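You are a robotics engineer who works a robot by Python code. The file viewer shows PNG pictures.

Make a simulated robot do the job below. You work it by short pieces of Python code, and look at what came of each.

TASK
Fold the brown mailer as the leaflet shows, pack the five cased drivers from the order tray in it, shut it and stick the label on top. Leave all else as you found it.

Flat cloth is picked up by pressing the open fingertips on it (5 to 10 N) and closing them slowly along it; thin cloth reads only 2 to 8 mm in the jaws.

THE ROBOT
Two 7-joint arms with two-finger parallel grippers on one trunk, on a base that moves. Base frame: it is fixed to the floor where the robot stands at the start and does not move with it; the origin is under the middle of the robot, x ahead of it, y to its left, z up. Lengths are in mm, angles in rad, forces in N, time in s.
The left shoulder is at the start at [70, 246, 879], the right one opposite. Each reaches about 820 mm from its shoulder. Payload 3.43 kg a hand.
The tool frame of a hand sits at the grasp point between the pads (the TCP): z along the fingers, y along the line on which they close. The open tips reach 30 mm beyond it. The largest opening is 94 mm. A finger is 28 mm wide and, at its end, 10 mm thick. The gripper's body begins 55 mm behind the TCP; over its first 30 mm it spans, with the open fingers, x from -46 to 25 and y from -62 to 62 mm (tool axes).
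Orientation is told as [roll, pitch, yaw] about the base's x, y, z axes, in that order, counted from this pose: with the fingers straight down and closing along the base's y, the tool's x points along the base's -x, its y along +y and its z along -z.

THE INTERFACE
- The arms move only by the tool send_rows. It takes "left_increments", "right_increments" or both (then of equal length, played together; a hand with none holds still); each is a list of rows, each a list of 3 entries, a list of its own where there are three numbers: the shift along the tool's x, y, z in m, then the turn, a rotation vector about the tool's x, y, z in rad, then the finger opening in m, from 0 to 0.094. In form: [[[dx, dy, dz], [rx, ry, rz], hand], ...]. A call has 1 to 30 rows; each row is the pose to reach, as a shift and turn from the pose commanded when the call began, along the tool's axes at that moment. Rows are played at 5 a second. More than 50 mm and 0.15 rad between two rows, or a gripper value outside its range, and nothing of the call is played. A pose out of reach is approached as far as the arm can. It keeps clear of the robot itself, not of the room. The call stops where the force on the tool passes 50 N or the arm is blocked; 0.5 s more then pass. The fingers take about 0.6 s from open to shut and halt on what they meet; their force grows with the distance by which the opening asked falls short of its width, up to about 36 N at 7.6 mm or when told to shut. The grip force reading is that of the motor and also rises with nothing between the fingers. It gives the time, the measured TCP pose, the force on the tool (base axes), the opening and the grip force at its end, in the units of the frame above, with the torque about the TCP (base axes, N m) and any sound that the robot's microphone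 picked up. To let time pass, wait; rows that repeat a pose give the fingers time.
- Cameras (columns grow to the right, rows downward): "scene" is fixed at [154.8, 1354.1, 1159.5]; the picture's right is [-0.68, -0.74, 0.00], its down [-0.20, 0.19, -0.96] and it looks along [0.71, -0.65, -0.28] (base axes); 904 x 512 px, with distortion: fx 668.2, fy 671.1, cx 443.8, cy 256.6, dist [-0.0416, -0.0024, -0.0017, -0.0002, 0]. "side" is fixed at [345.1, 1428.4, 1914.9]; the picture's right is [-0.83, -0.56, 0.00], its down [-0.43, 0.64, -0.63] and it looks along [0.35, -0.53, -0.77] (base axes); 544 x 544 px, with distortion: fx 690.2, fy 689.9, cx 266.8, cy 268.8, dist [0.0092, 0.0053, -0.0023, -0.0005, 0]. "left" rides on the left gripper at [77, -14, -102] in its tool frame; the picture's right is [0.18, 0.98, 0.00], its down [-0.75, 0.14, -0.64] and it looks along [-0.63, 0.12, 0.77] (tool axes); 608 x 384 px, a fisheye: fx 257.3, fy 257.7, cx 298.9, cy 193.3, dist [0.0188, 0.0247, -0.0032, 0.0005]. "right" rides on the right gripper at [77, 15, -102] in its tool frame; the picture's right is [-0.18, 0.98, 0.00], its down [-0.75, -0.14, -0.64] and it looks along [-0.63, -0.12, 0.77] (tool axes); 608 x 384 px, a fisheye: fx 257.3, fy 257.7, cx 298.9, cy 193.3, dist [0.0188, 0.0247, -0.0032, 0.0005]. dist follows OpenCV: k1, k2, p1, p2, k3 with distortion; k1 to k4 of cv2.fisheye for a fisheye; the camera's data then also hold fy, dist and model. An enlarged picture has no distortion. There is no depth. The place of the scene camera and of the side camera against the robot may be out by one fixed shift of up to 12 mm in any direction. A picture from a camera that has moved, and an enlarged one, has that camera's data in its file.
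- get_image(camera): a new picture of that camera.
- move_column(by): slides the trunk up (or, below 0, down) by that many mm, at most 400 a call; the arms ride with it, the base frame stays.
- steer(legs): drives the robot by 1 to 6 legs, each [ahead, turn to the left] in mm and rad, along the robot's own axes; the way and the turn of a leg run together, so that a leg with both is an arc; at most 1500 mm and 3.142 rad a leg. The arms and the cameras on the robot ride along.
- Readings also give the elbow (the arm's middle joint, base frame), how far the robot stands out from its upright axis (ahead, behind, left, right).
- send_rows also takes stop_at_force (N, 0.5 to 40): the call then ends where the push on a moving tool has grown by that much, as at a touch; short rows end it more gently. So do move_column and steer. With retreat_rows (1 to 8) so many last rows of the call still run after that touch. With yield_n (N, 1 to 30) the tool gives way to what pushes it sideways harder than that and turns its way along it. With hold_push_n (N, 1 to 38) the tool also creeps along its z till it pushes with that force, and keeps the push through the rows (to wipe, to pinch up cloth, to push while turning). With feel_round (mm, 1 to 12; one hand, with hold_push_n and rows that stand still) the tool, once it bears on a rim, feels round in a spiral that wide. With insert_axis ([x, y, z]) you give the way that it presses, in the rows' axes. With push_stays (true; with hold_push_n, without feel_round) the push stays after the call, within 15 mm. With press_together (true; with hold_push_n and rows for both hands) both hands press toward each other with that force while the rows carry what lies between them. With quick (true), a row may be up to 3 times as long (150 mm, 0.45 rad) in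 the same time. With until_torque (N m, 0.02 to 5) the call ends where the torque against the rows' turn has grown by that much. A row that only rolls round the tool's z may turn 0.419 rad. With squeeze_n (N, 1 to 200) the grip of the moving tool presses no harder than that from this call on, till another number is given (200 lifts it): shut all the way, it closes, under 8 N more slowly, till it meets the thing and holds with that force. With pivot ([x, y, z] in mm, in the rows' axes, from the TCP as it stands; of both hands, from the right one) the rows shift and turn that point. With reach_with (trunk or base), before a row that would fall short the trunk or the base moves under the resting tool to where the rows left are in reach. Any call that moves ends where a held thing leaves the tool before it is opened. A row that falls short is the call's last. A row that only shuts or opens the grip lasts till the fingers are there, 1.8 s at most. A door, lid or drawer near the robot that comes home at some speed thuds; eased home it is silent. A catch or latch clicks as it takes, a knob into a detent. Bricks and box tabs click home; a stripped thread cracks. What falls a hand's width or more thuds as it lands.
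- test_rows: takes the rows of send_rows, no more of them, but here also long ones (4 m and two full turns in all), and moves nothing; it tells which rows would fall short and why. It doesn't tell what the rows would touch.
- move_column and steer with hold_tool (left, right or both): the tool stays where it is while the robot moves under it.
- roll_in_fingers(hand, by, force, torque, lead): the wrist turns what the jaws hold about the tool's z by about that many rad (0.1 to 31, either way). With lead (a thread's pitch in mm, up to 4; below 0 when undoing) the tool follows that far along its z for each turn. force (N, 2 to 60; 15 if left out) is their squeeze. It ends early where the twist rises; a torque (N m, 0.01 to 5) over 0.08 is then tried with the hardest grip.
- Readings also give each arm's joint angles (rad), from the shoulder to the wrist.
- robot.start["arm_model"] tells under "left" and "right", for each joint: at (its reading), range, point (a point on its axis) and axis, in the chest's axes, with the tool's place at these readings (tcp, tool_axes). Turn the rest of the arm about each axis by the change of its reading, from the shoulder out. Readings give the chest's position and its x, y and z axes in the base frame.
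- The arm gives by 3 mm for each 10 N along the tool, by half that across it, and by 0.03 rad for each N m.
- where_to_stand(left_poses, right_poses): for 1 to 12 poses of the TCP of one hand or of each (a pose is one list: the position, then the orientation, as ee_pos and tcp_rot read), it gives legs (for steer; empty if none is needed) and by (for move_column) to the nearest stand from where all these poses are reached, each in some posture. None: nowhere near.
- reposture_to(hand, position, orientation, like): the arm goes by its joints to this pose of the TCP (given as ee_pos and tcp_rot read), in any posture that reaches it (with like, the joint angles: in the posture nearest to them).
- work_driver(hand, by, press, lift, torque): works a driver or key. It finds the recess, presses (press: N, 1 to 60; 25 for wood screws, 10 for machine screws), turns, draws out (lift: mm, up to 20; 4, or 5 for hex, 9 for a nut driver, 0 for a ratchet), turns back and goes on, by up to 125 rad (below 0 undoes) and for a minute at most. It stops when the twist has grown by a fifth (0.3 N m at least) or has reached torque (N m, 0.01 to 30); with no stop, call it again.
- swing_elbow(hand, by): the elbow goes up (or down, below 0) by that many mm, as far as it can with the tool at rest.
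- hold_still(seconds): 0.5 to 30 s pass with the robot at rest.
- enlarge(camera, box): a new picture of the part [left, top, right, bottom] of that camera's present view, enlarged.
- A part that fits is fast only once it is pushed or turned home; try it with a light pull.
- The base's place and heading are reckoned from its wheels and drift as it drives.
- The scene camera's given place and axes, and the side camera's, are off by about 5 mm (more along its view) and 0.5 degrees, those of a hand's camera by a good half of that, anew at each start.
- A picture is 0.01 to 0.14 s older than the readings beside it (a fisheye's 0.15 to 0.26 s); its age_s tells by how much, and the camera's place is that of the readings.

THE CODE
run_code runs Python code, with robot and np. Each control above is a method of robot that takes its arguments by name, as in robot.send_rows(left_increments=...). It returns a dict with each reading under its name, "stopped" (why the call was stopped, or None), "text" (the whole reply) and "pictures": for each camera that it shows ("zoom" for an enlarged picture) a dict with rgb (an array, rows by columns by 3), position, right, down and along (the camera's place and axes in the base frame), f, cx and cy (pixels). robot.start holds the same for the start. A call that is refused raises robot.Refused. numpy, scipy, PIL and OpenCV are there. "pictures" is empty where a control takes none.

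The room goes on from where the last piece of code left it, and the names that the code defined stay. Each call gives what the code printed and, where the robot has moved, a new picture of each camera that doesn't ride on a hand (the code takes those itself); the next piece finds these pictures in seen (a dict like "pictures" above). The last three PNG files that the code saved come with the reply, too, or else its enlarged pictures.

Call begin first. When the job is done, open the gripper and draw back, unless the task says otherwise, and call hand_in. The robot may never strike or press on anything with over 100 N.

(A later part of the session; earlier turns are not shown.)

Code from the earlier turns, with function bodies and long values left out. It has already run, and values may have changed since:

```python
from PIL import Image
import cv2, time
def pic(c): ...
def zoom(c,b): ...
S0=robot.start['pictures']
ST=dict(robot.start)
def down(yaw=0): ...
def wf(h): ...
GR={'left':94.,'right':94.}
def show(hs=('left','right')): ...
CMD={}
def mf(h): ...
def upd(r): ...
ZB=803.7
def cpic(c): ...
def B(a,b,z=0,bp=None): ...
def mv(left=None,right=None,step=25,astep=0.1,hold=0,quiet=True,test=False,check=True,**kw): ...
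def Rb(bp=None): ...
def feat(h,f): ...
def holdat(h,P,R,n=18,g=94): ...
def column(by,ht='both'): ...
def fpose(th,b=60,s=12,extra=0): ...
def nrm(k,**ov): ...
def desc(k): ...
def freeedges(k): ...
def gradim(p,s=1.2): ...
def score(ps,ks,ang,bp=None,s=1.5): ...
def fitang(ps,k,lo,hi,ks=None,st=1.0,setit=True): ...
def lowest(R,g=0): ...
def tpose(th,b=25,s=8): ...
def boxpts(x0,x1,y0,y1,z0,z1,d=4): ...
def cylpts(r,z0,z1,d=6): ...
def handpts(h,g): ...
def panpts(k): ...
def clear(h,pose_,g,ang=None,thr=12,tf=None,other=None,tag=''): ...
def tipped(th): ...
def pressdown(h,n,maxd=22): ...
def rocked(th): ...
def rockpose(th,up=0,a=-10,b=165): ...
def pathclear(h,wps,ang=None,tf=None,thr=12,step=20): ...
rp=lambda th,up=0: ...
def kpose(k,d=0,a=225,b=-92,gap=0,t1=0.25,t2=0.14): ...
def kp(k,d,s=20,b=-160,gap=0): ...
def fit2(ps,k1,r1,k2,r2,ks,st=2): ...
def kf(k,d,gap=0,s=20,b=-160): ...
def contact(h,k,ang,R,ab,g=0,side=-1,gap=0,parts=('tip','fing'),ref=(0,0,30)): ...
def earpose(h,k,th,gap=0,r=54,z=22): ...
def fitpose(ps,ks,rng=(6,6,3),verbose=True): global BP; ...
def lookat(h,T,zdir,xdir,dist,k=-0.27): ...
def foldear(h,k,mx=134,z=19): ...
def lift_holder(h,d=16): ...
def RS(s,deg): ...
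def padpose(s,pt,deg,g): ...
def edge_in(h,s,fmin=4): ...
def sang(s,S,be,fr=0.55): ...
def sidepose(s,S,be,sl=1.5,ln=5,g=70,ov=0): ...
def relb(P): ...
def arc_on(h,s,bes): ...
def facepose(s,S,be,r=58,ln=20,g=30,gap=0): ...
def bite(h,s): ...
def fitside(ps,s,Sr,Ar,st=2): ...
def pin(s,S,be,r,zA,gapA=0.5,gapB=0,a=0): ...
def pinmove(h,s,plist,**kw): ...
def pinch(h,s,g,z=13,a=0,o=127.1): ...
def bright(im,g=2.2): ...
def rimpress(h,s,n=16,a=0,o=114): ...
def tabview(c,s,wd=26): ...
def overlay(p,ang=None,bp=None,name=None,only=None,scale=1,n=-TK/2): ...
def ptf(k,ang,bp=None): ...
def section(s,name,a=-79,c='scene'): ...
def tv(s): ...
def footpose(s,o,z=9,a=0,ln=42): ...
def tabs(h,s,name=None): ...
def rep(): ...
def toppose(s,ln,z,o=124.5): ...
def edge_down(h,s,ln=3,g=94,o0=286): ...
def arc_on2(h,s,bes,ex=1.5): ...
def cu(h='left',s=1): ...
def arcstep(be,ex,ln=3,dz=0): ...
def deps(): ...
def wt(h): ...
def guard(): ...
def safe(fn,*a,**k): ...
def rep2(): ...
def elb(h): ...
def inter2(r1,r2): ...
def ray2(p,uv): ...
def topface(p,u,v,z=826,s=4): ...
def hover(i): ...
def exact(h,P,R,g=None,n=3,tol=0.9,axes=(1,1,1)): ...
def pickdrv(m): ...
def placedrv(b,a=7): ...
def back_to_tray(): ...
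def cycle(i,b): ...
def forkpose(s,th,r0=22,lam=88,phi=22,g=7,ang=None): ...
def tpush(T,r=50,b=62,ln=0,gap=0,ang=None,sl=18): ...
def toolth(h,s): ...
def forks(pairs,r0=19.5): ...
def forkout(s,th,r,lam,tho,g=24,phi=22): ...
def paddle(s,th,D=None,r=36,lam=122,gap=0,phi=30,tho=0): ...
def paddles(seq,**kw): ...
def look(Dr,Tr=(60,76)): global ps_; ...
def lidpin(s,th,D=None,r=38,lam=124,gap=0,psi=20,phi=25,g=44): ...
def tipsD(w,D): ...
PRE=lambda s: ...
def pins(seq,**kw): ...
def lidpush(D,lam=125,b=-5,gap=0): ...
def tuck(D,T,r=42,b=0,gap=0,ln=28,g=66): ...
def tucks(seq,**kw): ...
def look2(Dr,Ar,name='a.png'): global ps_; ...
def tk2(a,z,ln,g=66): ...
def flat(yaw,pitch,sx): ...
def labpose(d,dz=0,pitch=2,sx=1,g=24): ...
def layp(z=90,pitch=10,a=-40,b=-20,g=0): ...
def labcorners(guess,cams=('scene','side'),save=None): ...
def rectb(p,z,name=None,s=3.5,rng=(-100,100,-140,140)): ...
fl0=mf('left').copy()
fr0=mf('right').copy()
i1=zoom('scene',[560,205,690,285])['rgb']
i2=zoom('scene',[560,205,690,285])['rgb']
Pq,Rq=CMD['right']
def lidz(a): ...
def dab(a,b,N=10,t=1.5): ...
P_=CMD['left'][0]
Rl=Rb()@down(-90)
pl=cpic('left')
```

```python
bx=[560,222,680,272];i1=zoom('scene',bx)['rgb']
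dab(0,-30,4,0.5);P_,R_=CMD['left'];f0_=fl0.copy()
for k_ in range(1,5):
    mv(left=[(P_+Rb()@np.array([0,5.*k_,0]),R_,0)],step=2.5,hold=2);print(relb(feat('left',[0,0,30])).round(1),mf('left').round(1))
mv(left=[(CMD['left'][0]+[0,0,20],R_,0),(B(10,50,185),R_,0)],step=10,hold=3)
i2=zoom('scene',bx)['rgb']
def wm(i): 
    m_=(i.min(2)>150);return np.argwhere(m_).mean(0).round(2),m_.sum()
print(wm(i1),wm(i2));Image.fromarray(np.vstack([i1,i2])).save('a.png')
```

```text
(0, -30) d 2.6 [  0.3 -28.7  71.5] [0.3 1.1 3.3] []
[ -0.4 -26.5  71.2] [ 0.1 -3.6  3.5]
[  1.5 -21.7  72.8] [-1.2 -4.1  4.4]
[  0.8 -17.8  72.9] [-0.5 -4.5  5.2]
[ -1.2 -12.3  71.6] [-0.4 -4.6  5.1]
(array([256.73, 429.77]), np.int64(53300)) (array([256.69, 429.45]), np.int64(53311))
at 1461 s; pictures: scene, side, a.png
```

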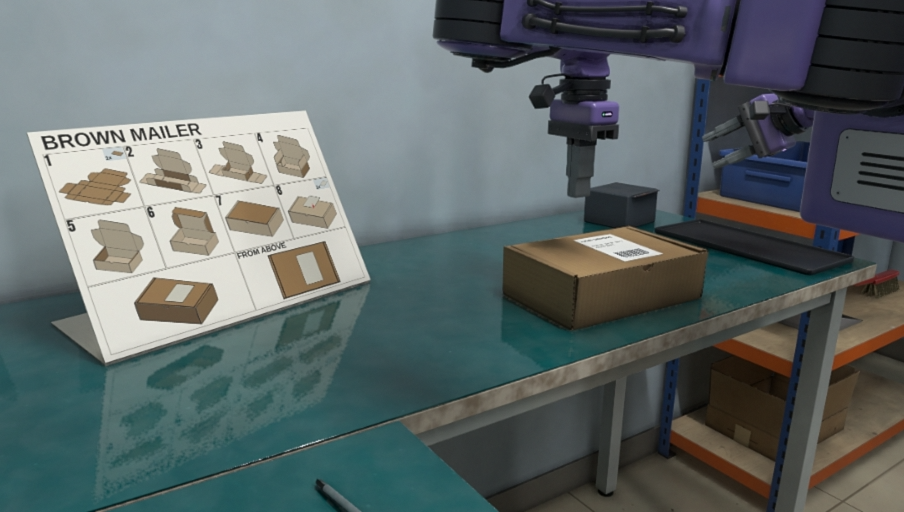

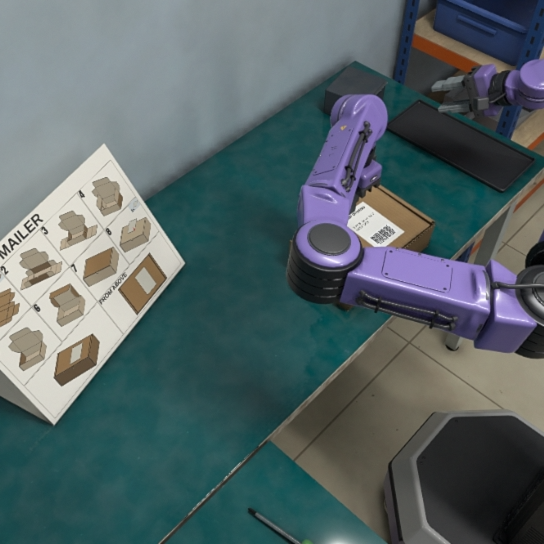

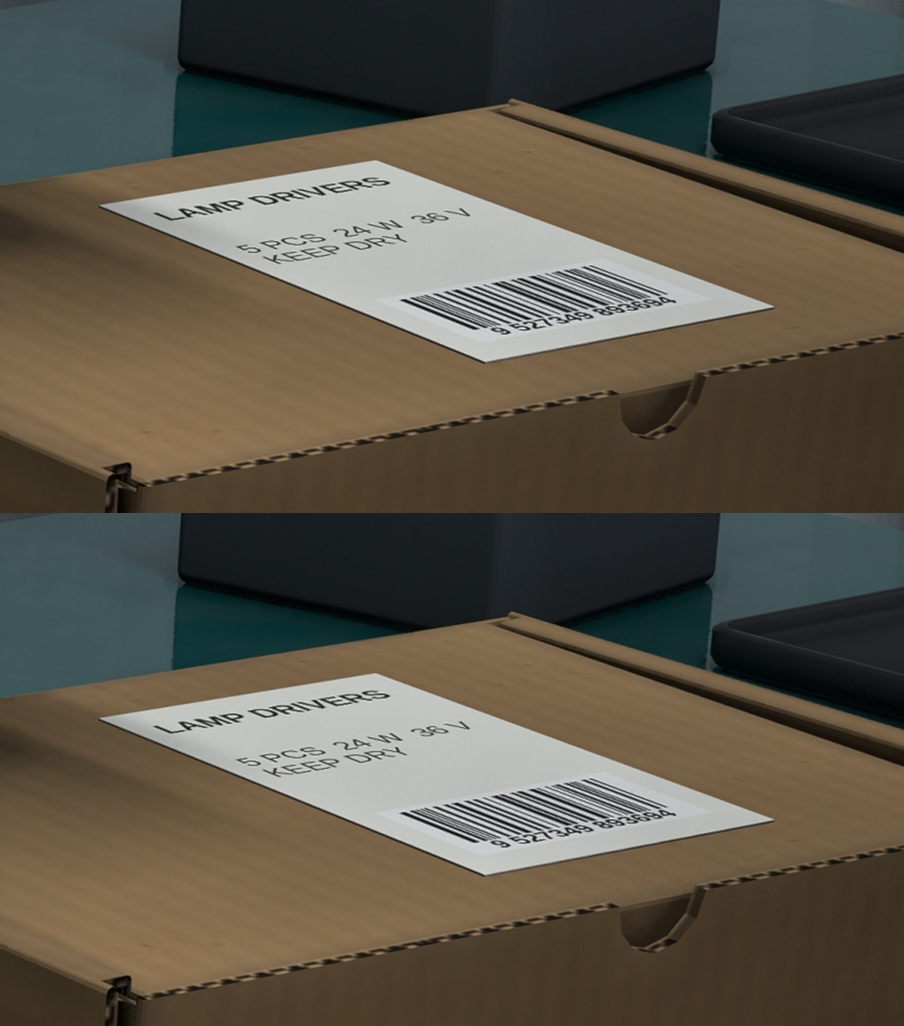

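```python
Rl=Rb()@down(-90)
mv(left=[(B(-86,45,140),Rl,0),(B(-86,45,110),Rl,0)],step=10,hold=3);f0_=mf('left').copy()
for z_ in(105,103,101.5,100,98.5):
    mv(left=[(B(-86,45,z_),Rl,0)],step=2,hold=2);F_=mf('left')-f0_;print(z_,relb(feat('left',[0,0,30])).round(1),F_.round(1))
    if F_[2]>6:break
for a_ in(-84,-82,-80.5,-79):
    mv(left=[(B(a_,45,z_),Rl,0)],step=1,hold=2);F_=mf('left')-f0_;print(a_,relb(feat('left',[0,0,30])).round(1),F_.round(1))
    if -F_[0]>5:break
mv(left=[(B(a_,45,z_+8),Rl,0)],step=2);mv(left=[(B(a_,45,140),Rl,0),(B(10,50,185),Rl,0)],step=10,hold=3)
pl=cpic('left');rectb(pl,73.5,'a.png')
Image.fromarray(zoom('scene',[495,205,720,335])['rgb']).save('c.png')
```

```text
105 [-86.7  44.8  75.2] [-0.7  0.6  0.6]
103 [-86.2  44.8  72.8] [-0.3  0.3  0.2]
101.5 [-86.4  44.4  72.7] [-0.1  1.4  2.5]
100 [-86.3  44.5  72.5] [ 0.2 -0.8  7.1]
-84 [-86.2  44.5  72.5] [-3.2  0.8  8.1]
-82 [-83.7  45.   73.7] [-2.9 -0.4  5.8]
-80.5 [-82.6  45.1  72.4] [-3.5 -0.3  6.3]
-79 [-80.8  43.9  72.2] [-4.  -0.   5.7]
at 1476 s; pictures: scene, side, a.png, c.png
```

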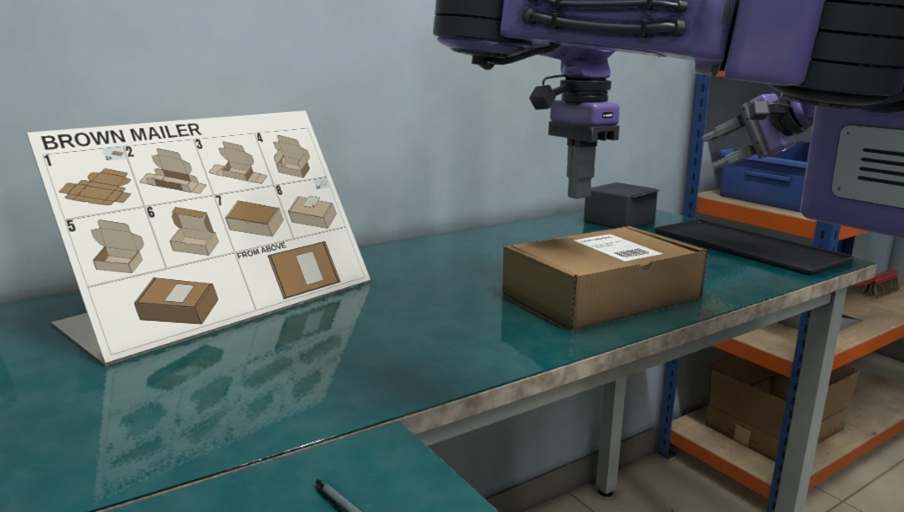

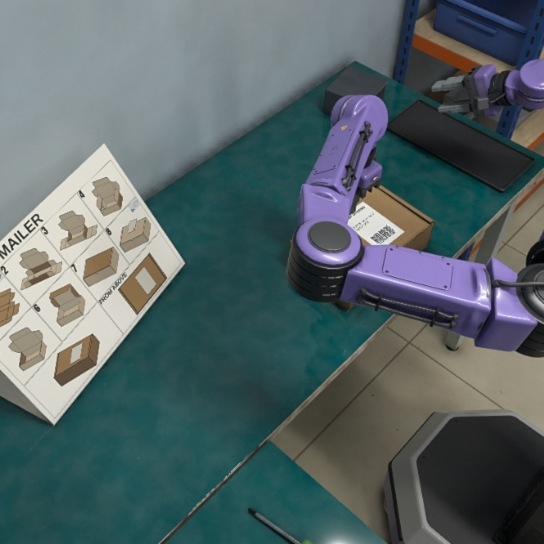

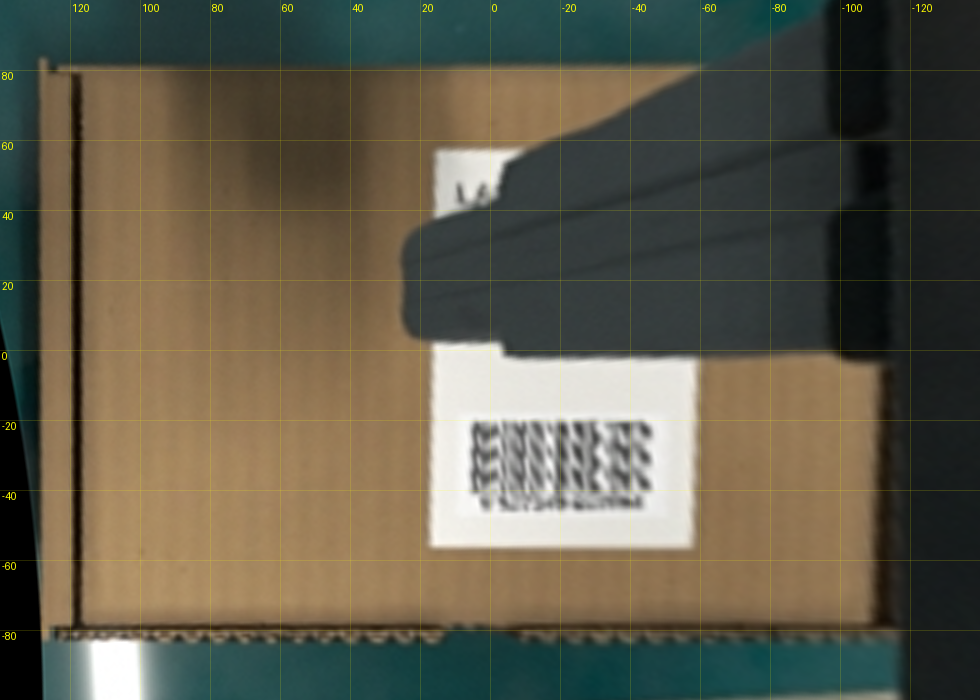

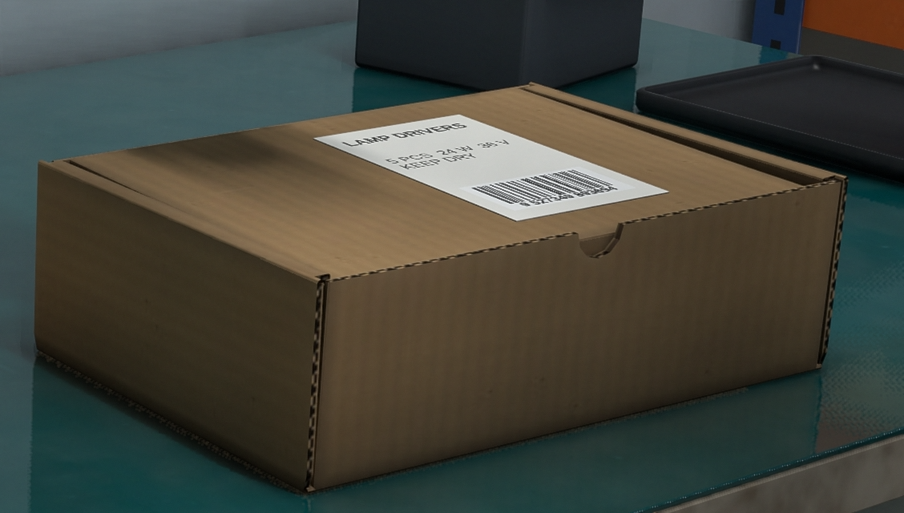

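```python
mv(left=[(B(10,150,230),Rb()@down(-90),94),(np.array([470.,290,1060]),down(-45),94),(np.array([400.,340,1080]),down(0),94)],step=22,hold=1)
WR=[(np.array([470.,-300,1040]),flat(8,55,1),94),(np.array([420.,-310,1070]),down(-45),94),(np.array([400.,-310,1080]),down(0),94)]
mv(right=WR,step=20,hold=2)
i1=zoom('scene',[495,205,720,335])['rgb']
r=upd(robot.hold_still(seconds=15));print([l for l in r['text'].split('\n') if 'heard' in l]);show()
i2=zoom('scene',[495,205,720,335])['rgb'];print('change',np.abs(cv2.GaussianBlur(i1,(0,0),2).astype(int)-cv2.GaussianBlur(i2,(0,0),2)).max())
Image.fromarray(i2).save('c.png')
Image.fromarray(np.vstack([S0['scene']['rgb'],pic('scene')['rgb']])).save('a.png')
Image.fromarray(np.hstack([S0['side']['rgb'],pic('side')['rgb']])).save('b.png')
```

```text
[]
L P [ 400.3  338.5 1081. ] z [-0.    0.01 -1.  ] x [-1.  0.  0.] F [0.1 0.2 0.7] T [ 0.    0.03 -0.02] w 93.7 q [ 2.22  1.42  1.19  2.12 -0.58 -2.19  1.48]
R P [ 399.8 -308.3 1082.2] z [ 0.  0. -1.] x [-1. -0. -0.] F [-0.1  0.5 -0.4] T [ 0.02  0.04 -0.01] w 94.1 q [ 2.8   1.22  0.55  2.15  1.36  1.87 -3.01]
change 2
at 1502 s; pictures: scene, side, c.png, a.png, b.png
```

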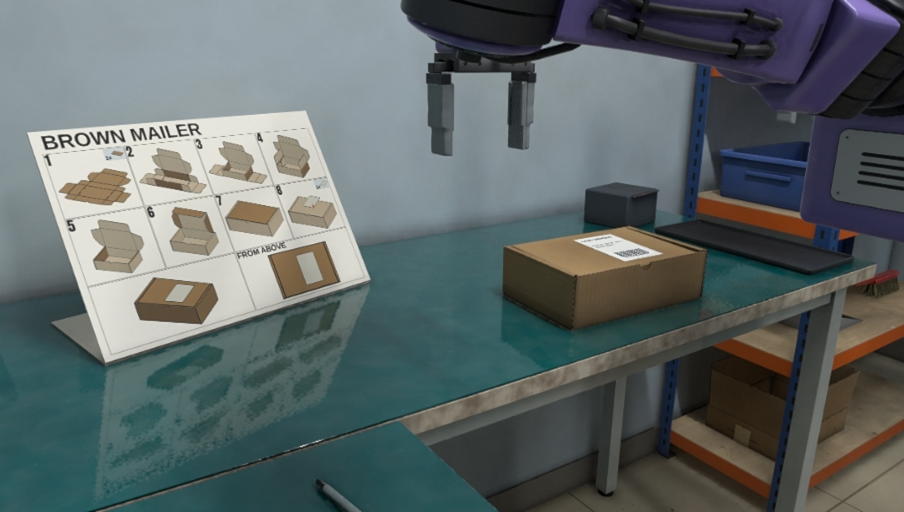

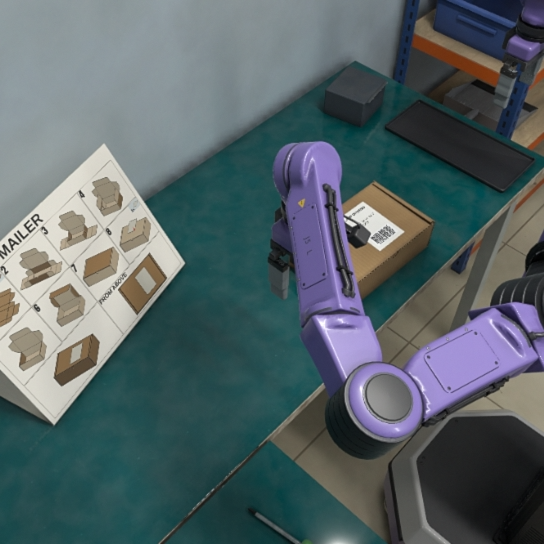

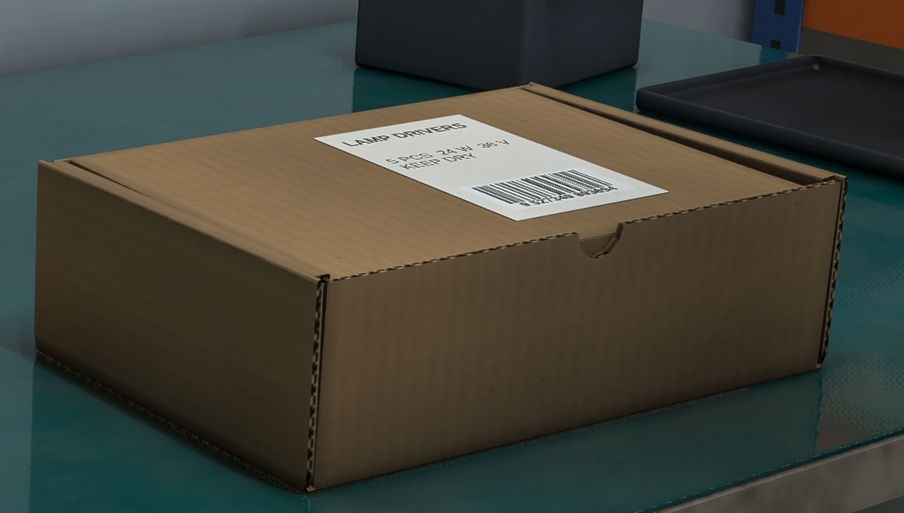

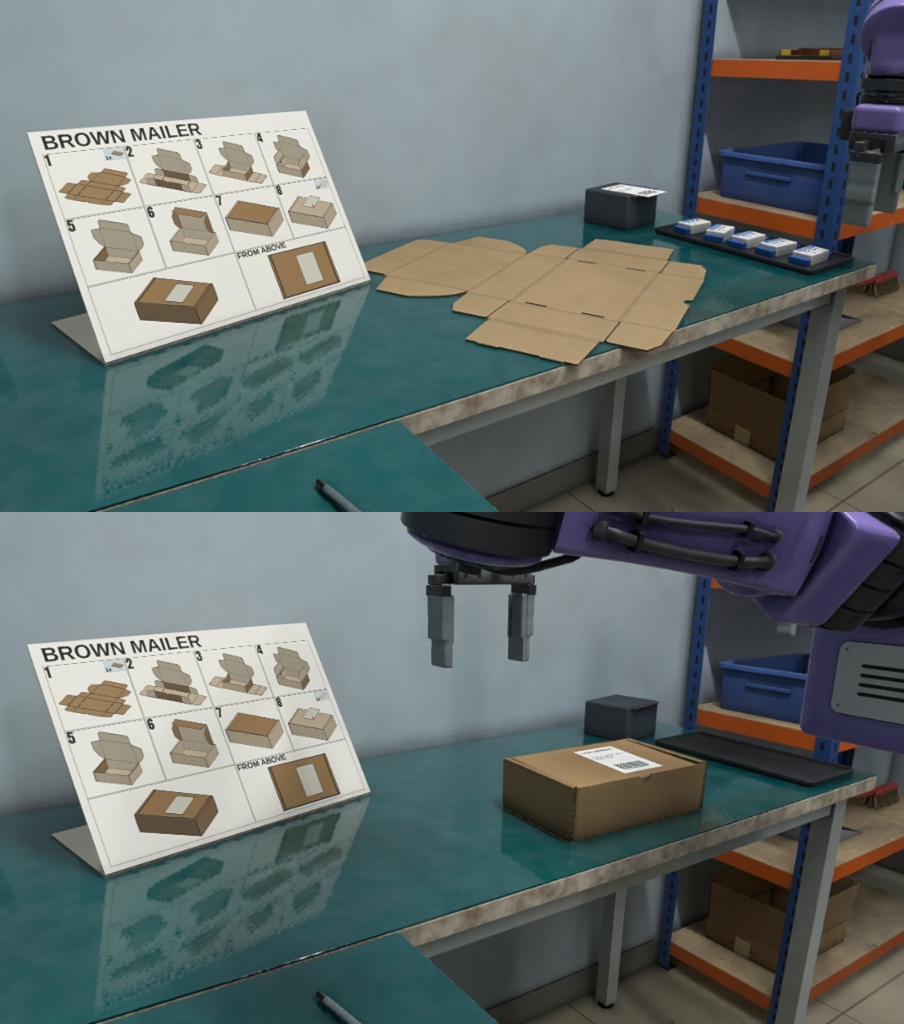

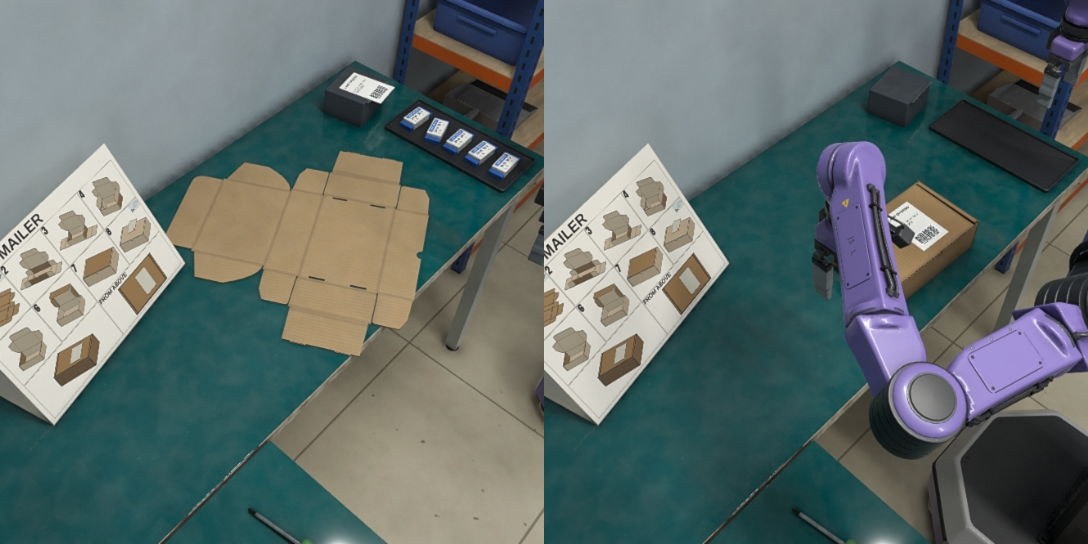

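Request:
hand_in()

```text
Handed in.
```

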